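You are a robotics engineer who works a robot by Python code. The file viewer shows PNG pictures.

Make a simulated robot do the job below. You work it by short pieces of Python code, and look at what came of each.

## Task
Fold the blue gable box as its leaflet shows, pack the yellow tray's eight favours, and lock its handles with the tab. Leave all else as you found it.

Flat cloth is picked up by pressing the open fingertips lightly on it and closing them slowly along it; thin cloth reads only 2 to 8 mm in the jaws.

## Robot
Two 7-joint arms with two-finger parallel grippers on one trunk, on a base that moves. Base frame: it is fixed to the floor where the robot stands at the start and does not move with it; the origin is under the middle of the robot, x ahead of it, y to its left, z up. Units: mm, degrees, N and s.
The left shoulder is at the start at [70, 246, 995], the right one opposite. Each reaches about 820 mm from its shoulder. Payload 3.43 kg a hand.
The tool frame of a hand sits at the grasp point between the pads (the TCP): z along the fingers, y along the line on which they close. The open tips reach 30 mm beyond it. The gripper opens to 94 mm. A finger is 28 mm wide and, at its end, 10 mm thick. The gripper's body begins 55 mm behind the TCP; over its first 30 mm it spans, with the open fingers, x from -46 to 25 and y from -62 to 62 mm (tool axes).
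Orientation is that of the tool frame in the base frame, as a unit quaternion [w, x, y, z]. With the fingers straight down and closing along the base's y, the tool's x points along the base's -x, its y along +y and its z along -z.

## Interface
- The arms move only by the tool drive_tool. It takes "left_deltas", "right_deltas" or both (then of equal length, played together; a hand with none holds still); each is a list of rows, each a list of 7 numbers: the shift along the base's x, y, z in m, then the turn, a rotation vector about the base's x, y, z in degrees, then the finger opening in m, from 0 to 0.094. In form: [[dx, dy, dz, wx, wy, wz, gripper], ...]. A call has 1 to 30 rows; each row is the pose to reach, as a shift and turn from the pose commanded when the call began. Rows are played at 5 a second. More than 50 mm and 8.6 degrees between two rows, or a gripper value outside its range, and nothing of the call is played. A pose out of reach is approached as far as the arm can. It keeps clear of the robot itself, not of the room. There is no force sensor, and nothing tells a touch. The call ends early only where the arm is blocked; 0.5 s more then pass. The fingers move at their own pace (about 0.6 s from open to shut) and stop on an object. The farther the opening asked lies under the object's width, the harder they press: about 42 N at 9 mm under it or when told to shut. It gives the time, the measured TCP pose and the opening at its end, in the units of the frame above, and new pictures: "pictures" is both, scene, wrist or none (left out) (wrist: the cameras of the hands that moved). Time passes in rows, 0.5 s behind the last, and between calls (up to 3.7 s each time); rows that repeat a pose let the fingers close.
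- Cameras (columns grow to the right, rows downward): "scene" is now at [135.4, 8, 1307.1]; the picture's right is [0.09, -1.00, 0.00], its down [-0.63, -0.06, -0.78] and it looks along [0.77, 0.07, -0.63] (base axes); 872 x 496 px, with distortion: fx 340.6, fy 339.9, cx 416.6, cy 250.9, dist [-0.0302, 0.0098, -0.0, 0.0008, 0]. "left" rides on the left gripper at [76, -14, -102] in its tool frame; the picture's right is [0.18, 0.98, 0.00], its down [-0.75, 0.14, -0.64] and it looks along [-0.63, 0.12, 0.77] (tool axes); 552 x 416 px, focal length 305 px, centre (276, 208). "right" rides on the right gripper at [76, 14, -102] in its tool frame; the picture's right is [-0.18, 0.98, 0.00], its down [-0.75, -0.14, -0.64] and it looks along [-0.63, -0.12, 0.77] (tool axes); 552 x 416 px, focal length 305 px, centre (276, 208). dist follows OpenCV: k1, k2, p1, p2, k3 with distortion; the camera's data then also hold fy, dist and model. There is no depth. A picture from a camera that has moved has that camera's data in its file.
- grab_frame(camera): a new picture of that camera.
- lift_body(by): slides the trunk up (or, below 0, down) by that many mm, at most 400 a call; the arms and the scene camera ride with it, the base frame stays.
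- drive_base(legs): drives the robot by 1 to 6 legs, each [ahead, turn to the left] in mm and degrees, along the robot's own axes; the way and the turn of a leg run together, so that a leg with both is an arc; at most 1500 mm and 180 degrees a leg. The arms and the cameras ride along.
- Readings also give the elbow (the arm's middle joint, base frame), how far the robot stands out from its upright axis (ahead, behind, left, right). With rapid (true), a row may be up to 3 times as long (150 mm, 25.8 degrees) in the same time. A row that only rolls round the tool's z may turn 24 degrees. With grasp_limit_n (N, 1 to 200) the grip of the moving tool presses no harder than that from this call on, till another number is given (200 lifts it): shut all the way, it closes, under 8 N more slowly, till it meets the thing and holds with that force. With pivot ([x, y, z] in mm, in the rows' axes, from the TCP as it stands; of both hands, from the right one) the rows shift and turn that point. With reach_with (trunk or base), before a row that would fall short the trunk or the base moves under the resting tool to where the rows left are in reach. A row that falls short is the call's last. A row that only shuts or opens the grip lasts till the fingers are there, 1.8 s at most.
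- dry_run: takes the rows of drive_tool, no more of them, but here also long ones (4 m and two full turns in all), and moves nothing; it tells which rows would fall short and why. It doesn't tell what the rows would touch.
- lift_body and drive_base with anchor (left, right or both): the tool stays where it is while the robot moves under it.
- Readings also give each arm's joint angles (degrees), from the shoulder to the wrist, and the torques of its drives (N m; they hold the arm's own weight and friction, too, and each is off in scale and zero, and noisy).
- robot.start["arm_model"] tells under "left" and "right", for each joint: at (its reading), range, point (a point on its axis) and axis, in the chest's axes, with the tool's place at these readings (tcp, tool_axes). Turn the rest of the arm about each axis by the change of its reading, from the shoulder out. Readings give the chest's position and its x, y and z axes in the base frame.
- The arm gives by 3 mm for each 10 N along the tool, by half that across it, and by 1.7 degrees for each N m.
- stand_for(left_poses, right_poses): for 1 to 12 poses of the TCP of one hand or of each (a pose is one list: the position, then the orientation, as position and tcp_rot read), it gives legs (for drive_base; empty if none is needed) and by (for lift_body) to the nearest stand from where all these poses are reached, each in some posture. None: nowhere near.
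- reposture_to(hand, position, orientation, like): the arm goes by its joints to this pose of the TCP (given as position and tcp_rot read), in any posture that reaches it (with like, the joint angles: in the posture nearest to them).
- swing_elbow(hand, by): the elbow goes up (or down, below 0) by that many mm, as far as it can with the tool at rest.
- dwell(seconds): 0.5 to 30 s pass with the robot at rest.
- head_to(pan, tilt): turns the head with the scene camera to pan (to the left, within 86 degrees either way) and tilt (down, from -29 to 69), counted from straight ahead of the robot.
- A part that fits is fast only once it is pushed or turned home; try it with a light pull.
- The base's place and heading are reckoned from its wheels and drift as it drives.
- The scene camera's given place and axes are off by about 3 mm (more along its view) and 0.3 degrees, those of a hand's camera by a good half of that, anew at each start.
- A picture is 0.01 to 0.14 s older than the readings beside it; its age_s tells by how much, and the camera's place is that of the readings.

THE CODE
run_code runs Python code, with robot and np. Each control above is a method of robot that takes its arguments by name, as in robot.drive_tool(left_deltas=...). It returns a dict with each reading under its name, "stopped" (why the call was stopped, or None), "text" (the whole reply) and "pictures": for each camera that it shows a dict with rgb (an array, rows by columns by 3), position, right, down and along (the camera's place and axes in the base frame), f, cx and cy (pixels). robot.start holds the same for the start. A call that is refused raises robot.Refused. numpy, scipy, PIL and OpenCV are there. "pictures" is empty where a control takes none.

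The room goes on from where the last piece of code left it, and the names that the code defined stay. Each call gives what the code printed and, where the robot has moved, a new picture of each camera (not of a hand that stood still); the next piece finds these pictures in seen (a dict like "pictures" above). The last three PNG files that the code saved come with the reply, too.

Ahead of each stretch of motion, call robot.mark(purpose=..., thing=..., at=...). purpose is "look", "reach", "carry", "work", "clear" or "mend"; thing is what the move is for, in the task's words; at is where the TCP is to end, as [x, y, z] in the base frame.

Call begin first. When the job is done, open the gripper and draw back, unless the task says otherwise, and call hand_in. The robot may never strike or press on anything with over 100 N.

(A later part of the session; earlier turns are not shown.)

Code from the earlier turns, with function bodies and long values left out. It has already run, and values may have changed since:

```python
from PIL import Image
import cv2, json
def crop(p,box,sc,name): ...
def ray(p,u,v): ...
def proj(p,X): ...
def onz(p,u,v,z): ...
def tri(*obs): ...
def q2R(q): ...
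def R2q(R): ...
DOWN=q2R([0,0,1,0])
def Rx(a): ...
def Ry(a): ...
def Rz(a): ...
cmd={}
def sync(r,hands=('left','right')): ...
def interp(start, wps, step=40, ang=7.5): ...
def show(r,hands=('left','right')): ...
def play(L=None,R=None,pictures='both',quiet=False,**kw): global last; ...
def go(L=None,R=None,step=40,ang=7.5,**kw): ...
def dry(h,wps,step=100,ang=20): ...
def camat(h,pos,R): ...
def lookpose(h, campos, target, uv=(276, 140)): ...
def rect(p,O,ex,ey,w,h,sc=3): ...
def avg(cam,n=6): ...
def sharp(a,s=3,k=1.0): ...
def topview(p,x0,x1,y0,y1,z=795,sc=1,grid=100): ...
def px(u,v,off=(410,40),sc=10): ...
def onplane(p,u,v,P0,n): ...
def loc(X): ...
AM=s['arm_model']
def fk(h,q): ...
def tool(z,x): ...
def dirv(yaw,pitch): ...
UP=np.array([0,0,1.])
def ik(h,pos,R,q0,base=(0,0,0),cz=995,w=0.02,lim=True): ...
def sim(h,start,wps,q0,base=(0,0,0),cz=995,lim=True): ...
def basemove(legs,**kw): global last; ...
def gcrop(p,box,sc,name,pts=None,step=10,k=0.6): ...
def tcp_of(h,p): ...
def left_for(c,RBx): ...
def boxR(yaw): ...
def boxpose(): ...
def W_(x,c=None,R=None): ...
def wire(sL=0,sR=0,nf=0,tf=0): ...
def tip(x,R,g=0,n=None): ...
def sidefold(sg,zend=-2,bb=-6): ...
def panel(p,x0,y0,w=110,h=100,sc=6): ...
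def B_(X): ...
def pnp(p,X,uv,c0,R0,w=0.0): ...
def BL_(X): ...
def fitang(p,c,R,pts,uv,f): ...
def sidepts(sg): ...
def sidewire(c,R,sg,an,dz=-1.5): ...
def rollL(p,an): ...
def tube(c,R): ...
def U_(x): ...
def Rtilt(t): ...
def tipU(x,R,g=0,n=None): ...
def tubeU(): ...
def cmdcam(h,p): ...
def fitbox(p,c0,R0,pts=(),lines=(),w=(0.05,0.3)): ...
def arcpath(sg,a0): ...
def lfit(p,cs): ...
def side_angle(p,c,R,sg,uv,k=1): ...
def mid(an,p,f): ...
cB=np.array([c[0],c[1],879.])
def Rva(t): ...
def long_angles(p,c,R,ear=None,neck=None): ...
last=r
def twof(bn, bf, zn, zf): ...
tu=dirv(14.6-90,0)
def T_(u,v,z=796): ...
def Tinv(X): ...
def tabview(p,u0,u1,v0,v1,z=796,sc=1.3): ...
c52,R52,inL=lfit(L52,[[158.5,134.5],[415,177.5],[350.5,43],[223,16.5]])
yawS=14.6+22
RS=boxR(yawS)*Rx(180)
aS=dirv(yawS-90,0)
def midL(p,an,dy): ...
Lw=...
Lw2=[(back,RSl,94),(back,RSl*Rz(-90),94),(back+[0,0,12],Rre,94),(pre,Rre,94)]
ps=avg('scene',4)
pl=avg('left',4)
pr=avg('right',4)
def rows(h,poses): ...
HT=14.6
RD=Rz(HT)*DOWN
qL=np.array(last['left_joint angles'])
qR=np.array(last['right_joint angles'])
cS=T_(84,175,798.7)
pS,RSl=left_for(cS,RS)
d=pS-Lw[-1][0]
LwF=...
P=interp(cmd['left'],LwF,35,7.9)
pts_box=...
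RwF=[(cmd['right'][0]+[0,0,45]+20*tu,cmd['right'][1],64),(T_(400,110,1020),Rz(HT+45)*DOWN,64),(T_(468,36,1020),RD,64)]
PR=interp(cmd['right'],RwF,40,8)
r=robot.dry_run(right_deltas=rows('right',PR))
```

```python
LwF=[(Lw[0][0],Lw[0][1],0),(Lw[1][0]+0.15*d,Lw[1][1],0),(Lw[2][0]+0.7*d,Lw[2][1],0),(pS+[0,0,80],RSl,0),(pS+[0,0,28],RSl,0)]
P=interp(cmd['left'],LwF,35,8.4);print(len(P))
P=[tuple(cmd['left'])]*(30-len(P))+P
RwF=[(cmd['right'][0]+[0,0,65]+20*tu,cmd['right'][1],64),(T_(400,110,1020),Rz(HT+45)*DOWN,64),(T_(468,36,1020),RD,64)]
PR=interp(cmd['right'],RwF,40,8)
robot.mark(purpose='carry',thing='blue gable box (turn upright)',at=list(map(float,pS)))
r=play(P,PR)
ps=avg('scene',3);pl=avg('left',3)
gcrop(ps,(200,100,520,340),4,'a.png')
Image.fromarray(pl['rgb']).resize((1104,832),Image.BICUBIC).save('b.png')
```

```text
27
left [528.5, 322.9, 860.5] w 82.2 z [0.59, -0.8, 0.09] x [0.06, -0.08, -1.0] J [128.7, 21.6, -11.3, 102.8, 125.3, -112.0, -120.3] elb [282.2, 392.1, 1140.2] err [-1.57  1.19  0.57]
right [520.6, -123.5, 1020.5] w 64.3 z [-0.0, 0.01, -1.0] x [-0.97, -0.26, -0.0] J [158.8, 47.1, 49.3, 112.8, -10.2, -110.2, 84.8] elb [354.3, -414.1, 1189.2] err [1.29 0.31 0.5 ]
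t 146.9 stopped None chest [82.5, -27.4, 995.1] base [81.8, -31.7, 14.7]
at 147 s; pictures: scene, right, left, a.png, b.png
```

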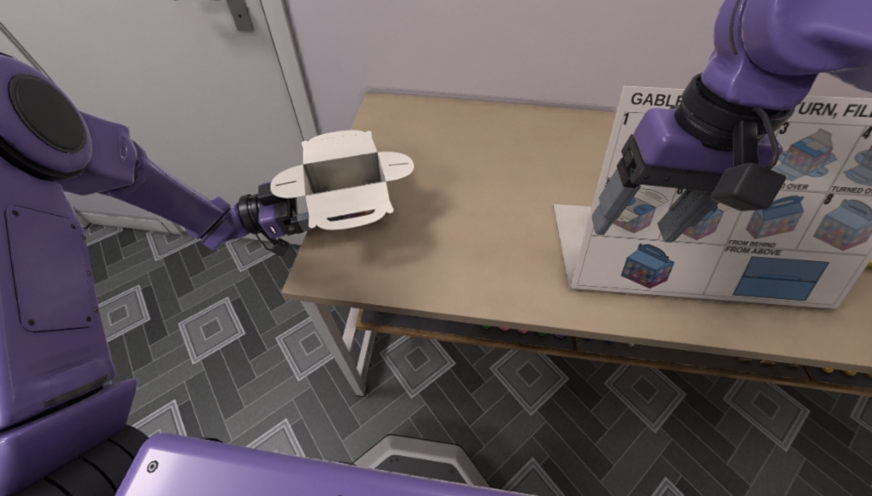

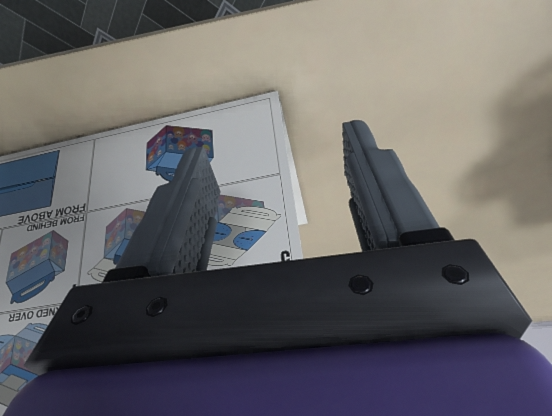

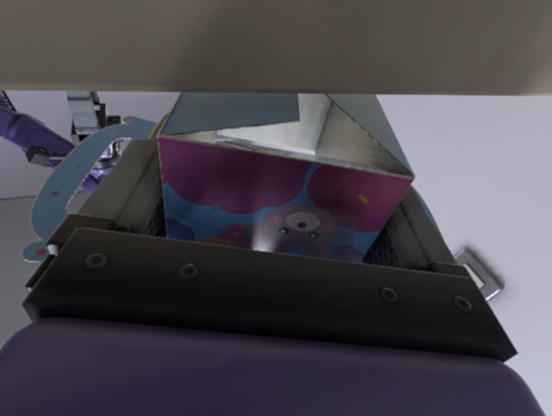

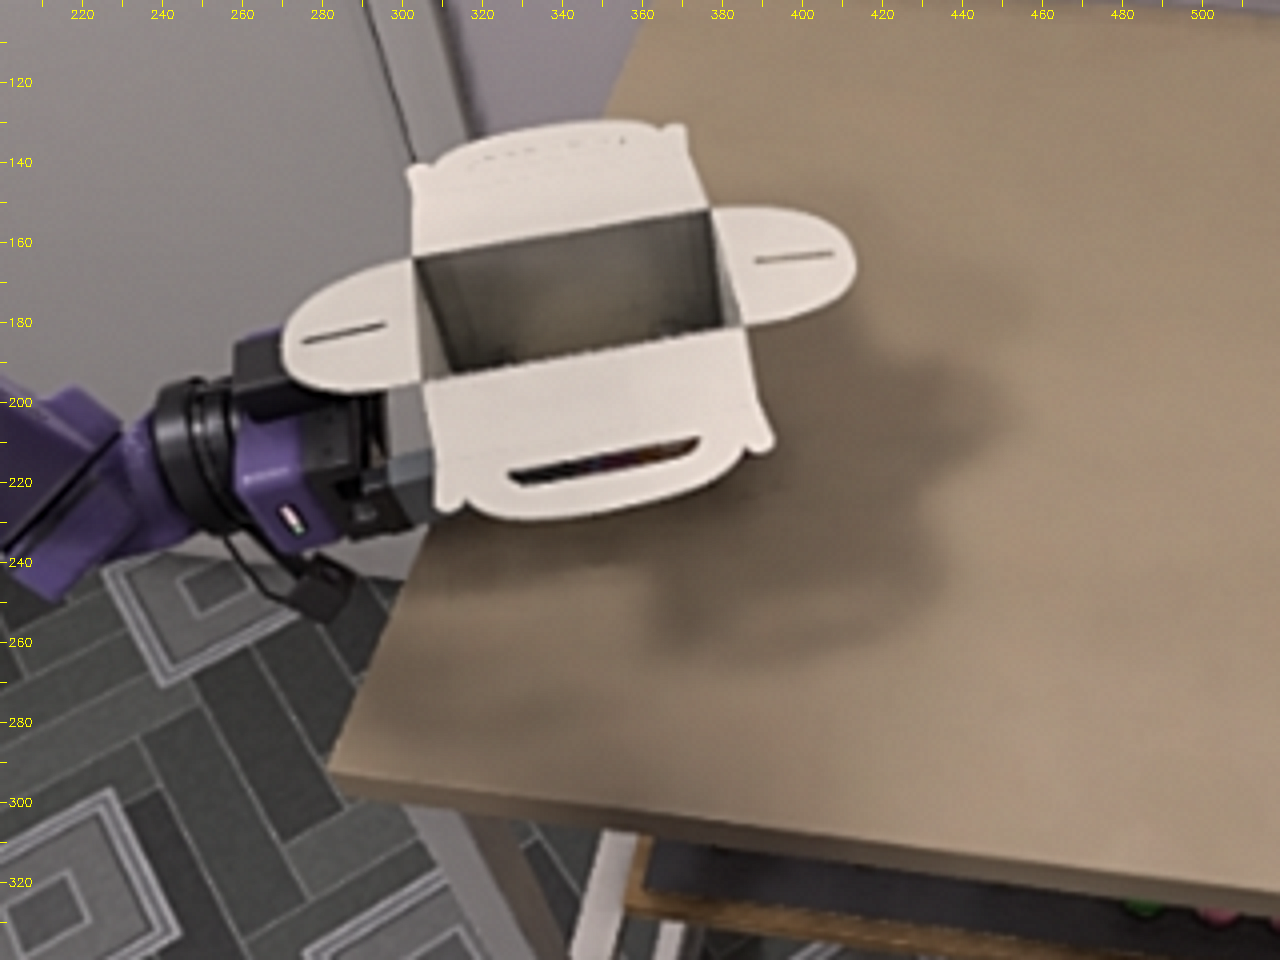

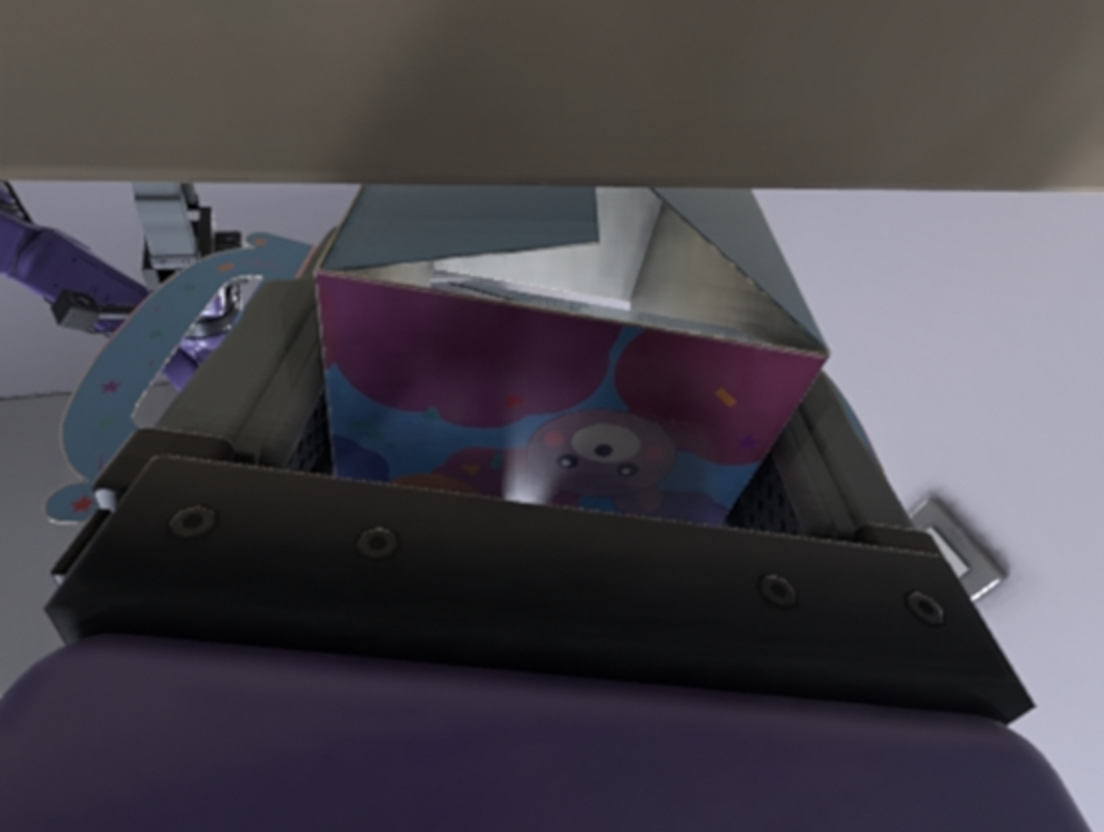

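```python
plc=cmdcam('left',pl)
print('cam',Tinv(pl['position']),Tinv(plc['position']))
for uv in ((20,90),(276,92),(540,95)):
    print(Tinv(onz(pl,*uv,797.5)),Tinv(onz(plc,*uv,797.5)))
c=cmd['left'][0]+cmd['left'][1].apply(inL[0]);print('box base centre',c,Tinv(c))
RUs=boxR(yawS)
im=rect(ps,c+RUs.apply([-150,150,80]),RUs.apply([1,0,0]),RUs.apply([0,-1,0]),300,300,3.5).copy()
for k in range(-150,151,50):
    for j in range(-150,151,50): cv2.drawMarker(im,(int((k+150)*3.5),int((150-j)*3.5)),(0,255,0),0,9,1)
Image.fromarray(im).save('a.png')
```

```text
cam [-43.78 108.44 775.  ] [-42.26 109.02 773.31]
[  1.28  95.25 797.5 ] [  6.5   94.71 797.5 ]
[  1.3  130.24 797.5 ] [  6.54 132.53 797.5 ]
[  0.84 204.41 797.5 ] [  6.05 212.54 797.5 ]
box base centre [557.02 282.82 826.7 ] [ 84.  175.  826.7]
at 147 s; pictures: a.png
```

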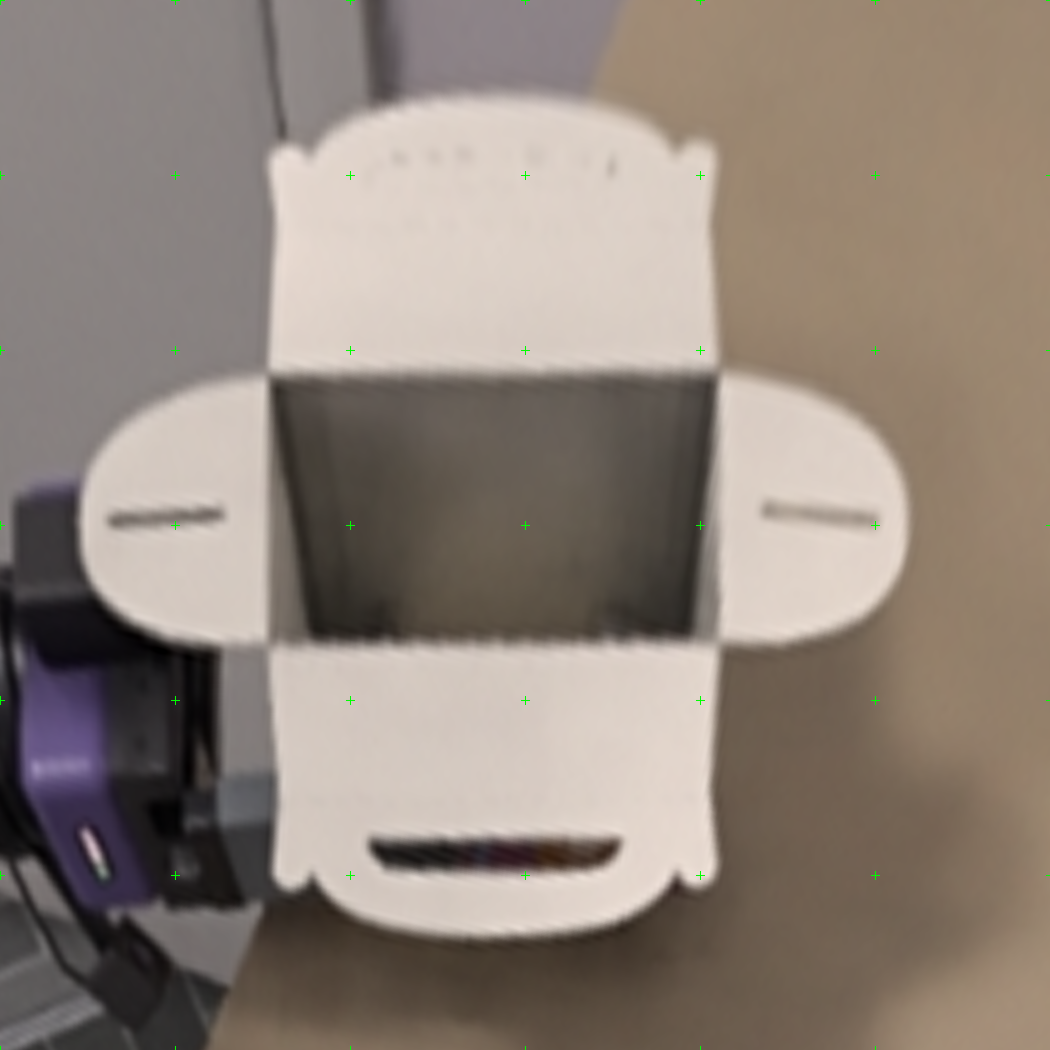

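```python
robot.mark(purpose='carry',thing='blue gable box',at=list(map(float,pS)))
r=go(L=[(pS+[0,0,8],RSl,0),(pS,RSl,0)],pictures='none')
pb=pS-116*aS+[0,0,2]
robot.mark(purpose='clear',thing='blue gable box',at=list(map(float,pb)))
P=[(pS,RSl,94)]+interp((pS,RSl,94),[(pS-12*aS,RSl,94),(pb,RSl,94)],36)+[(pb,RSl*Rz(-20*k),94) for k in range(1,10)]
print(robot.dry_run(left_deltas=rows('left',P))['text'])
print([np.round(Rr.apply([1,0,0]),2) for _,Rr,_ in P[-9:]])
```

```text
left [531.1, 324.7, 834.8] w 82.3 z [0.6, -0.8, 0.09] x [0.06, -0.08, -1.0] J [123.4, 21.8, -10.1, 99.7, 126.4, -113.2, -121.5] elb [292.6, 393.6, 1115.8] err [1.03 2.99 2.87]
t 147.8 stopped None chest [82.3, -28.3, 994.1] base [81.8, -31.7, 14.7]
every row is in reach
[array([-0.22, -0.27, -0.94]), array([-0.47, -0.44, -0.76]), array([-0.67, -0.55, -0.5 ]), array([-0.78, -0.6 , -0.17]), array([-0.8 , -0.57,  0.17]), array([-0.72, -0.48,  0.5 ]), array([-0.56, -0.33,  0.76]), array([-0.33, -0.13,  0.94]), array([-0.06,  0.07,  1.  ])]
at 148 s; pictures: scene, left
```

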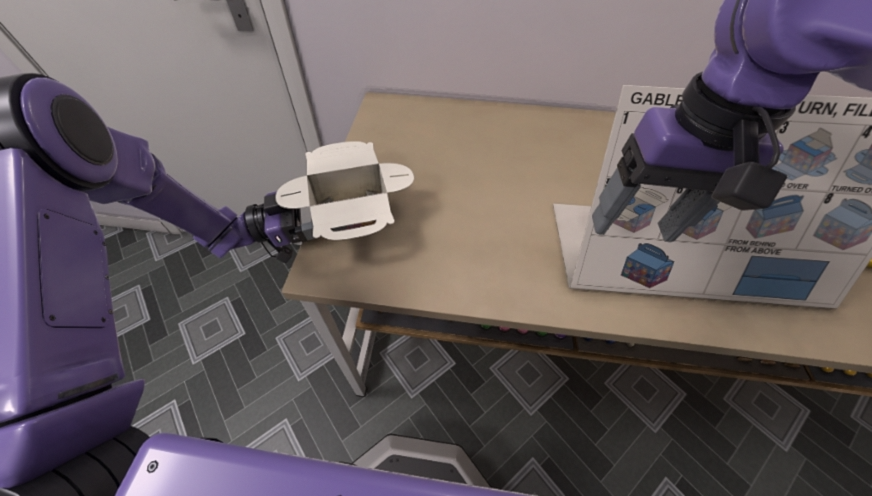

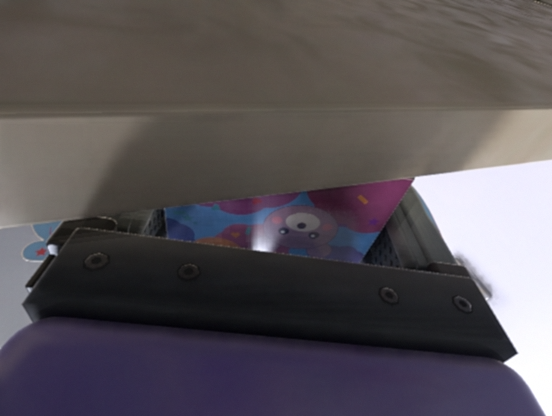

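```python
print(last['left_joint torques'])
pl=avg('left',3);ps=avg('scene',3)
print(tcp_of('left',pl)[0],cmd['left'][0])
for uv in ((20,225),(276,194),(540,162)):
    print(Tinv(onz(pl,*uv,797.5)))
c=cS
im=rect(ps,c+RUs.apply([-150,150,80]),RUs.apply([1,0,0]),RUs.apply([0,-1,0]),300,300,3.5).copy()
for k in range(-150,151,50):
    for j in range(-150,151,50): cv2.drawMarker(im,(int((k+150)*3.5),int((150-j)*3.5)),(0,255,0),0,9,1)
Image.fromarray(im).save('a.png')
```

```text
[9.62, -5.11, -0.76, -0.64, -0.37, -0.32, 0.01]
[529.77 323.95 834.97] [530.07 321.71 831.93]
[  3.42  86.83 797.5 ]
[  2.88 137.13 797.5 ]
[  1.76 243.09 797.5 ]
at 148 s; pictures: a.png
```

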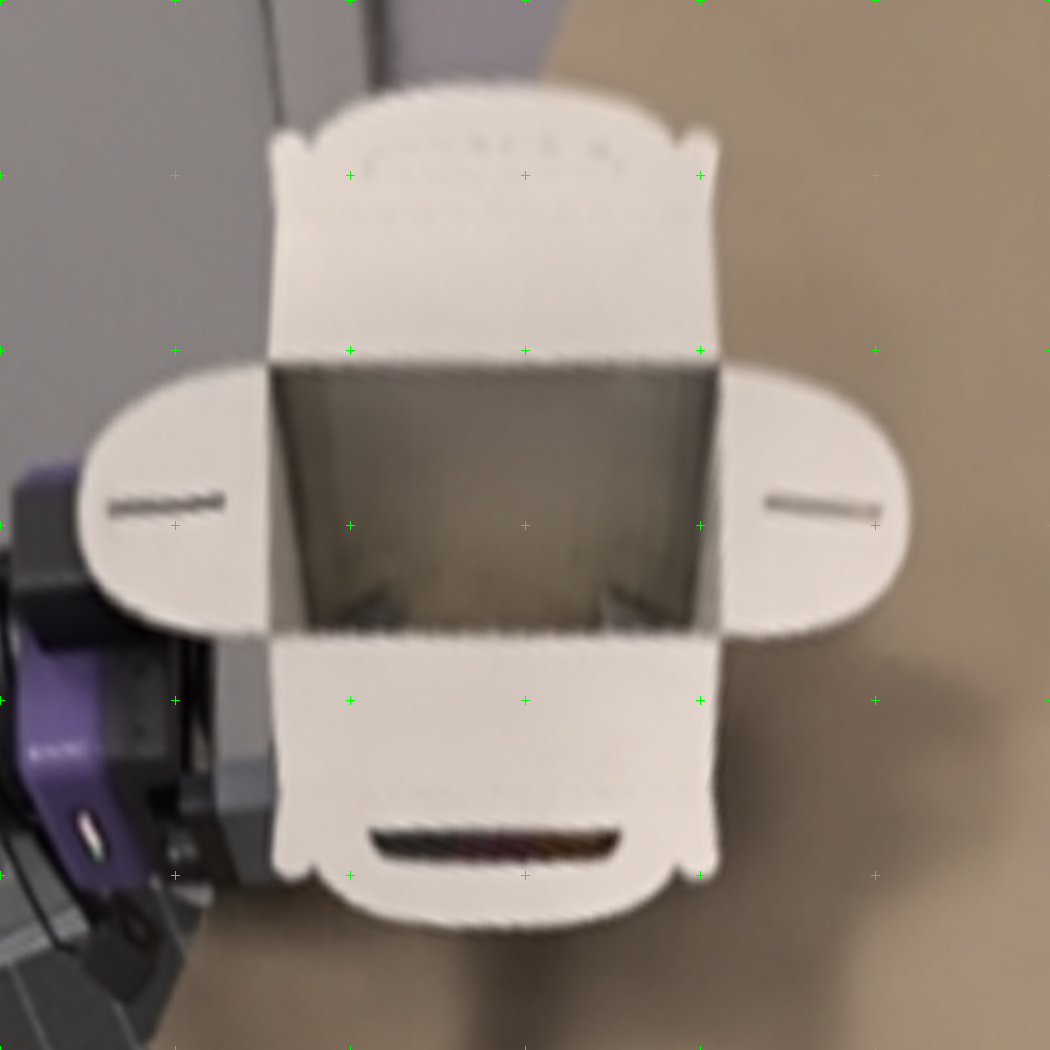

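```python
p1=pS+[0,0,2.5];pb=pS-116*aS+[0,0,6]
robot.mark(purpose='clear',thing='blue gable box',at=list(map(float,pb)))
P=[(p1,RSl,0),(p1,RSl,94)]+interp((p1,RSl,94),[(p1-12*aS+[0,0,0.5],RSl,94),(p1-42*aS+[0,0,1],RSl,94),(pb,RSl,94)],38)+[(pb,RSl*Rz(-20*k),94) for k in range(1,10)]
r=play(P)
pl=avg('left',3);ps=avg('scene',3)
print(last['left_joint torques'])
im=rect(ps,c+RUs.apply([-150,150,80]),RUs.apply([1,0,0]),RUs.apply([0,-1,0]),300,300,3.5).copy()
for k in range(-150,151,50):
    for j in range(-150,151,50): cv2.drawMarker(im,(int((k+150)*3.5),int((150-j)*3.5)),(0,255,0),0,9,1)
Image.fromarray(im).save('a.png')
gcrop(pl,(0,0,552,416),2.4,'b.png',step=20)
```

```text
left [461.0, 416.6, 836.9] w 94.2 z [0.6, -0.8, 0.09] x [-0.05, 0.08, 1.0] J [131.6, 45.6, -14.0, 96.3, 100.3, -109.1, 62.5] elb [195.9, 476.7, 1102.7] err [ 0.09  1.77 -1.03]
t 151.5 stopped None chest [83.1, -27.1, 994.4] base [81.8, -31.7, 14.7]
[10.62, -10.27, 1.72, -2.12, 0.61, -0.46, 0.1]
at 152 s; pictures: scene, left, a.png, b.png
```

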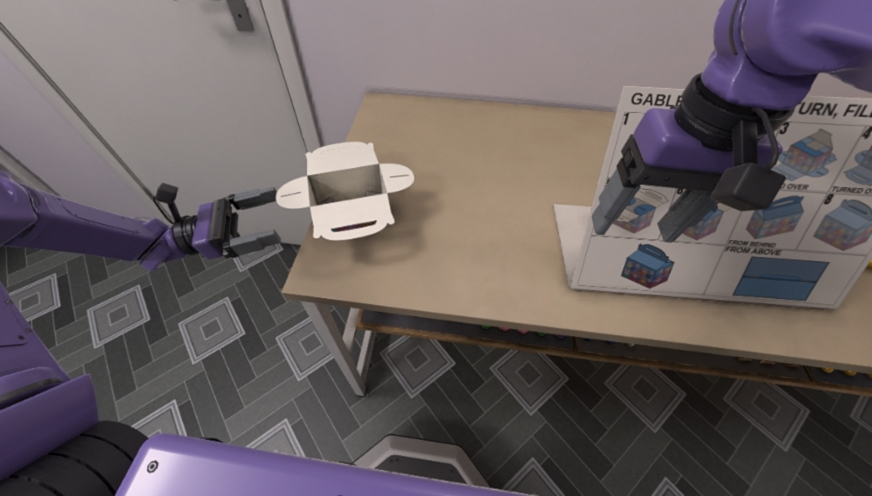

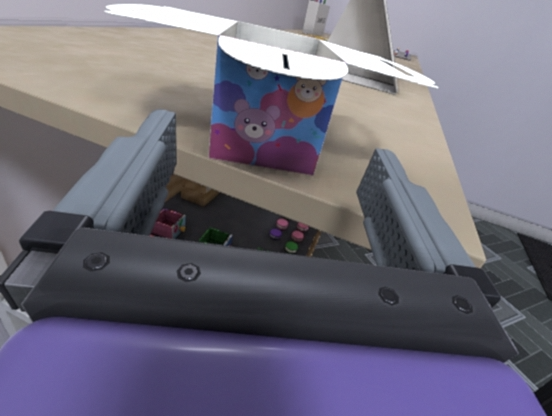

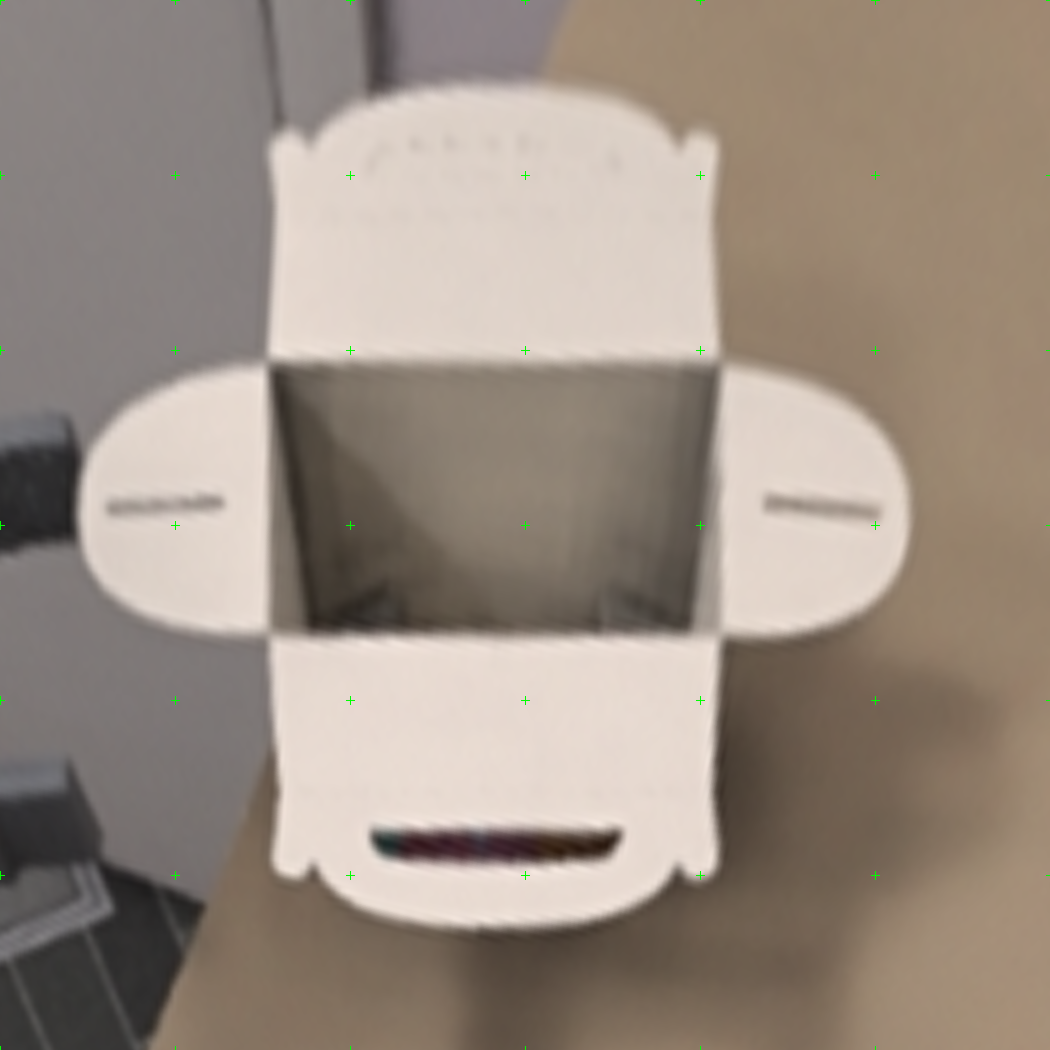

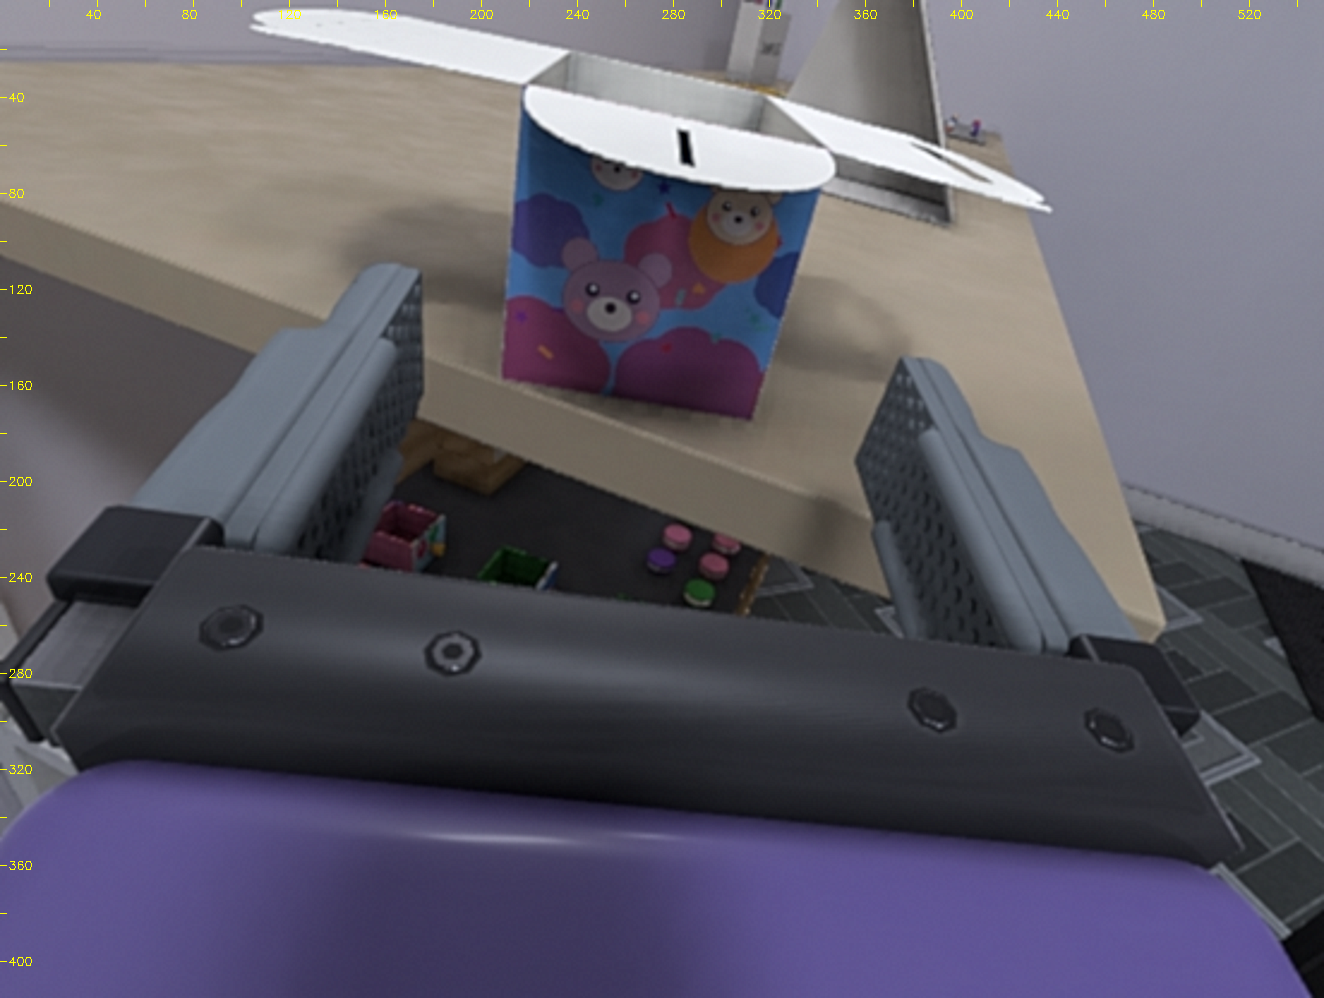

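```python
gcrop(pl,(190,5,360,185),6,'a.png',step=10)
pts=[((-65,40,0),(208.9,157.3)),((-65,-40,0),(312.6,173.8)),((-65,40,80),(218.3,34.6)),((65,40,80),(236.4,20.6)),((65,-40,80),(319.3,39.3))]
pts=[(np.array(X,float),np.array(u)) for X,u in pts]
for nm,p_ in(('read',pl),('cmd',cmdcam('left',pl))):
    c1,R1=fitbox(p_,cS,RUs,pts);print(nm,c1,Tinv(c1))
cU,RU=c1,R1
box=lambda c,R:[c+R.apply([[-65,-40,z],[65,-40,z],[65,40,z],[-65,40,z],[-65,-40,z]]) for z in(0,80)]
gcrop(cmdcam('left',pl),(190,5,360,185),6,'b.png',pts=box(cU,RU),step=10)
```

```text
shift [-1.06  4.26  1.81] turn [ 0.21 -0.14  0.27] res [-0.31 -0.62  0.62  0.44 -0.14  0.24  0.5   0.02 -0.66 -0.16]
read [559.81 286.22 800.51] [ 81.42 178.56 800.51]
shift [0.25 5.41 2.7 ] turn [0.6  0.   0.33] res [-0.3  -0.62  0.63  0.44 -0.15  0.25  0.51  0.03 -0.65 -0.17]
cmd [561.52 285.85 801.4 ] [ 82.21 180.11 801.4 ]
at 152 s; pictures: a.png, b.png
```

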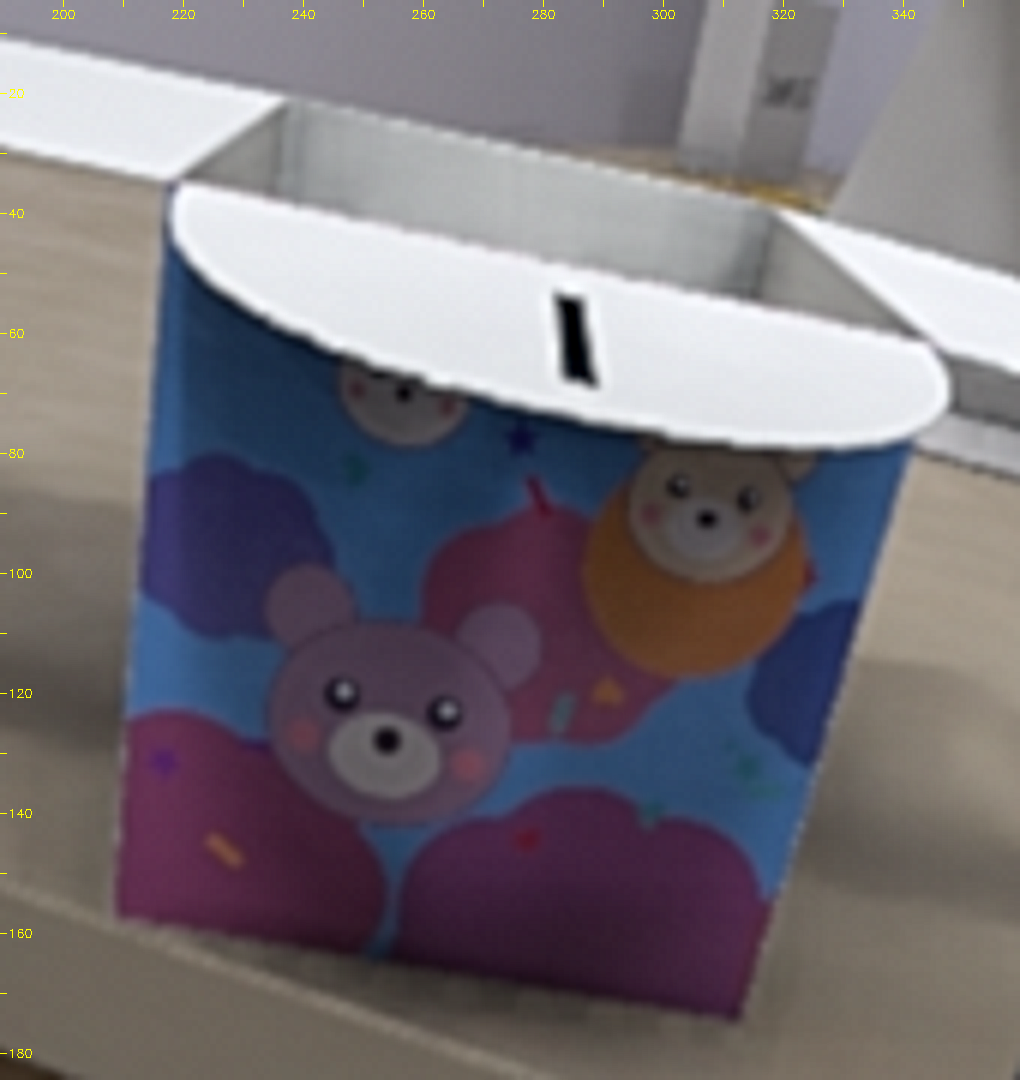

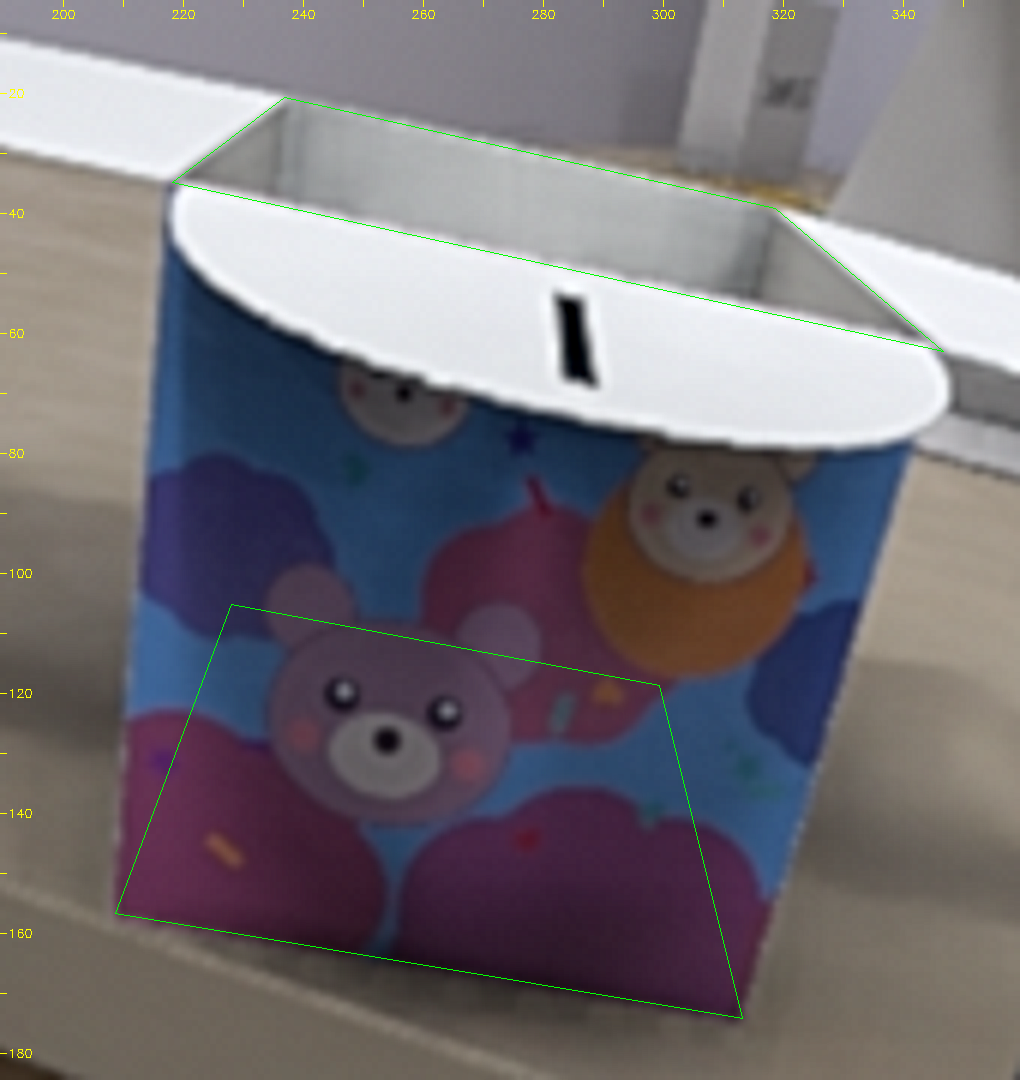

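```python
Rre=tool(dirv(yawS-90,13),UP)
pre=np.array([*cS[:2],800.5])+RUs.apply([-73,3,40.5])
print(pre,Tinv(pre))
robot.mark(purpose='reach',thing='blue gable box',at=list(map(float,pre)))
P=interp(cmd['left'],[(pre-42*aS,Rre,94),(pre-10*aS,Rre,94),(pre,Rre,94)],32,7)+[(pre,Rre,0)]
r=play(P,grasp_limit_n=14)
pl=avg('left',3);ps=avg('scene',3)
print(last['left_joint torques'])
gcrop(ps,(200,100,520,340),4,'a.png')
gcrop(pl,(0,0,552,416),2.4,'b.png',step=20,pts=box(cU,RU))
```

```text
[515.91 343.22 841.  ] [ 15.19 150.44 841.  ]
left [516.3, 342.9, 841.4] w 77.8 z [0.58, -0.78, -0.22] x [0.13, -0.18, 0.97] J [137.0, 23.3, -14.9, 105.5, 103.3, -89.8, 54.8] elb [252.1, 395.6, 1167.3] err [ 0.39 -0.32  0.4 ]
t 154.5 stopped None chest [83.0, -27.2, 993.9] base [81.8, -31.7, 14.7]
[12.07, -5.93, 0.37, -2.71, 0.55, -0.4, 0.09]
at 155 s; pictures: scene, left, a.png, b.png
```

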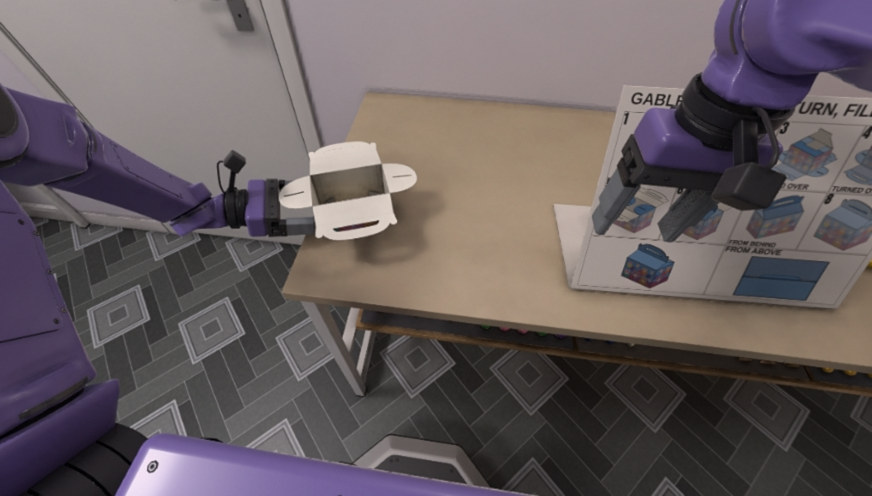

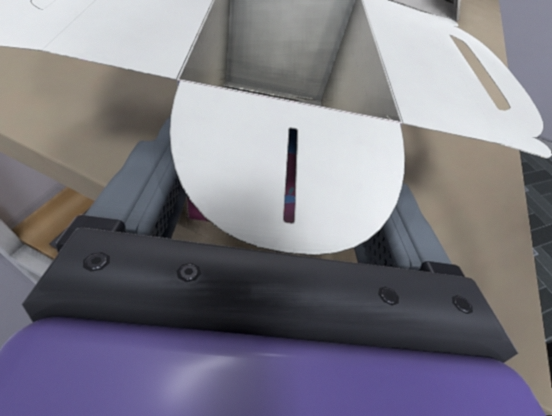

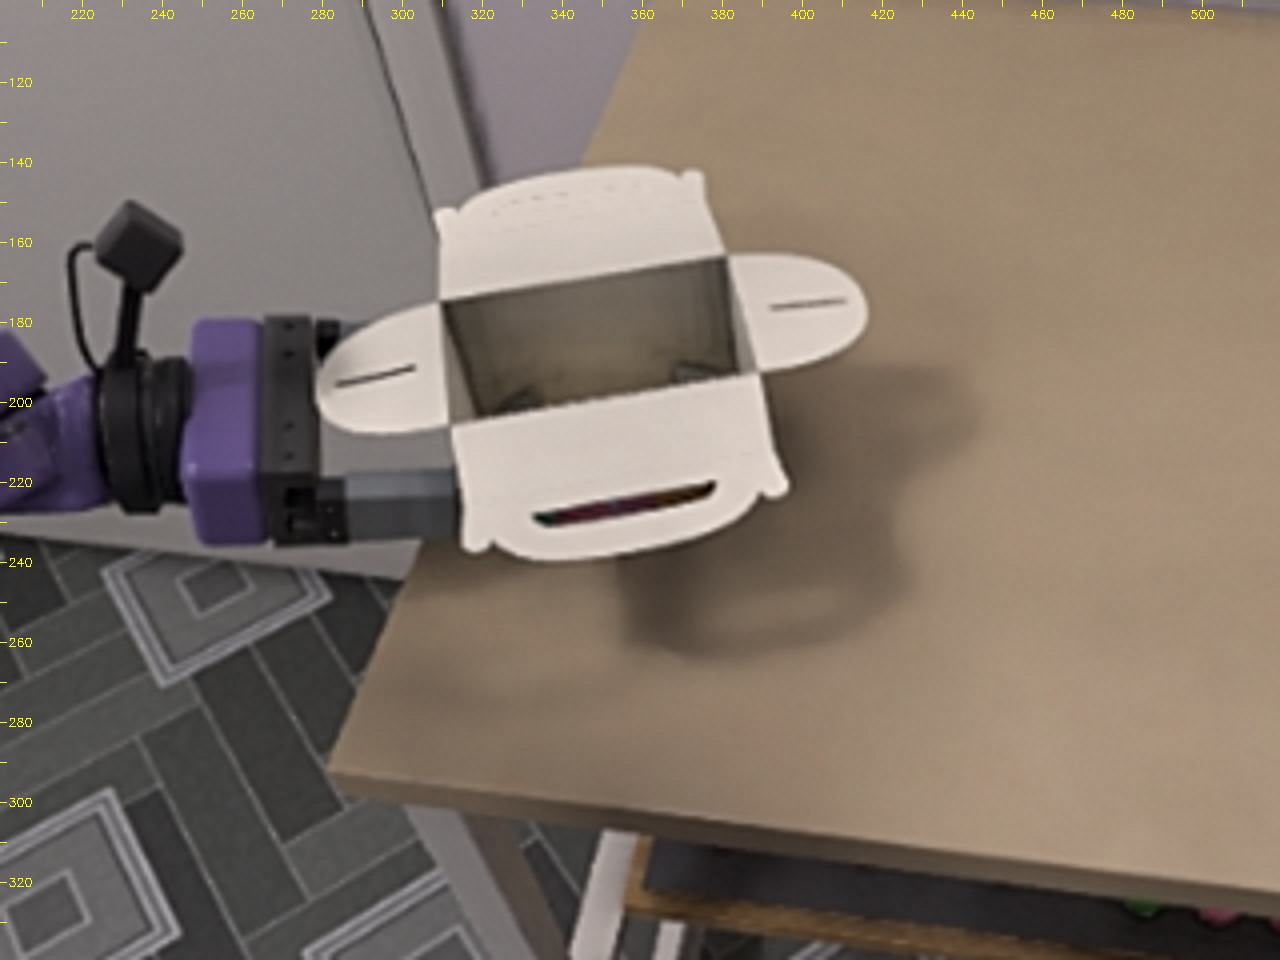

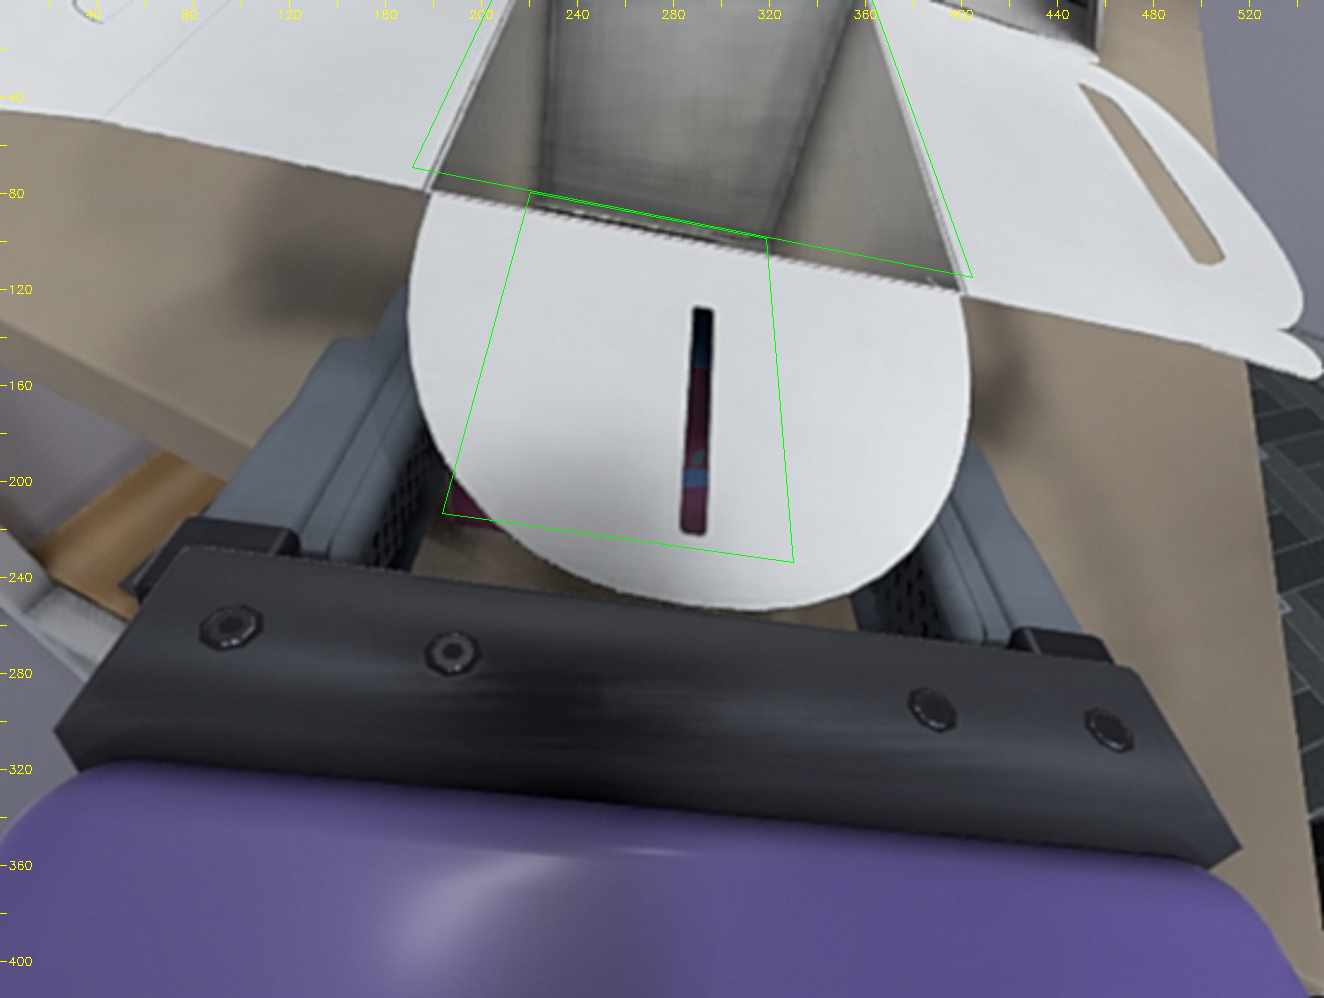

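```python
gcrop(pl,(160,0,420,250),5,'a.png',step=10)
im=rect(ps,cS+RUs.apply([-150,150,80]),RUs.apply([1,0,0]),RUs.apply([0,-1,0]),300,300,3.5).copy()
for k in range(-150,151,50):
    for j in range(-150,151,50): cv2.drawMarker(im,(int((k+150)*3.5),int((150-j)*3.5)),(0,255,0),0,9,1)
Image.fromarray(im).save('b.png')
```

```text
at 155 s; pictures: a.png, b.png
```

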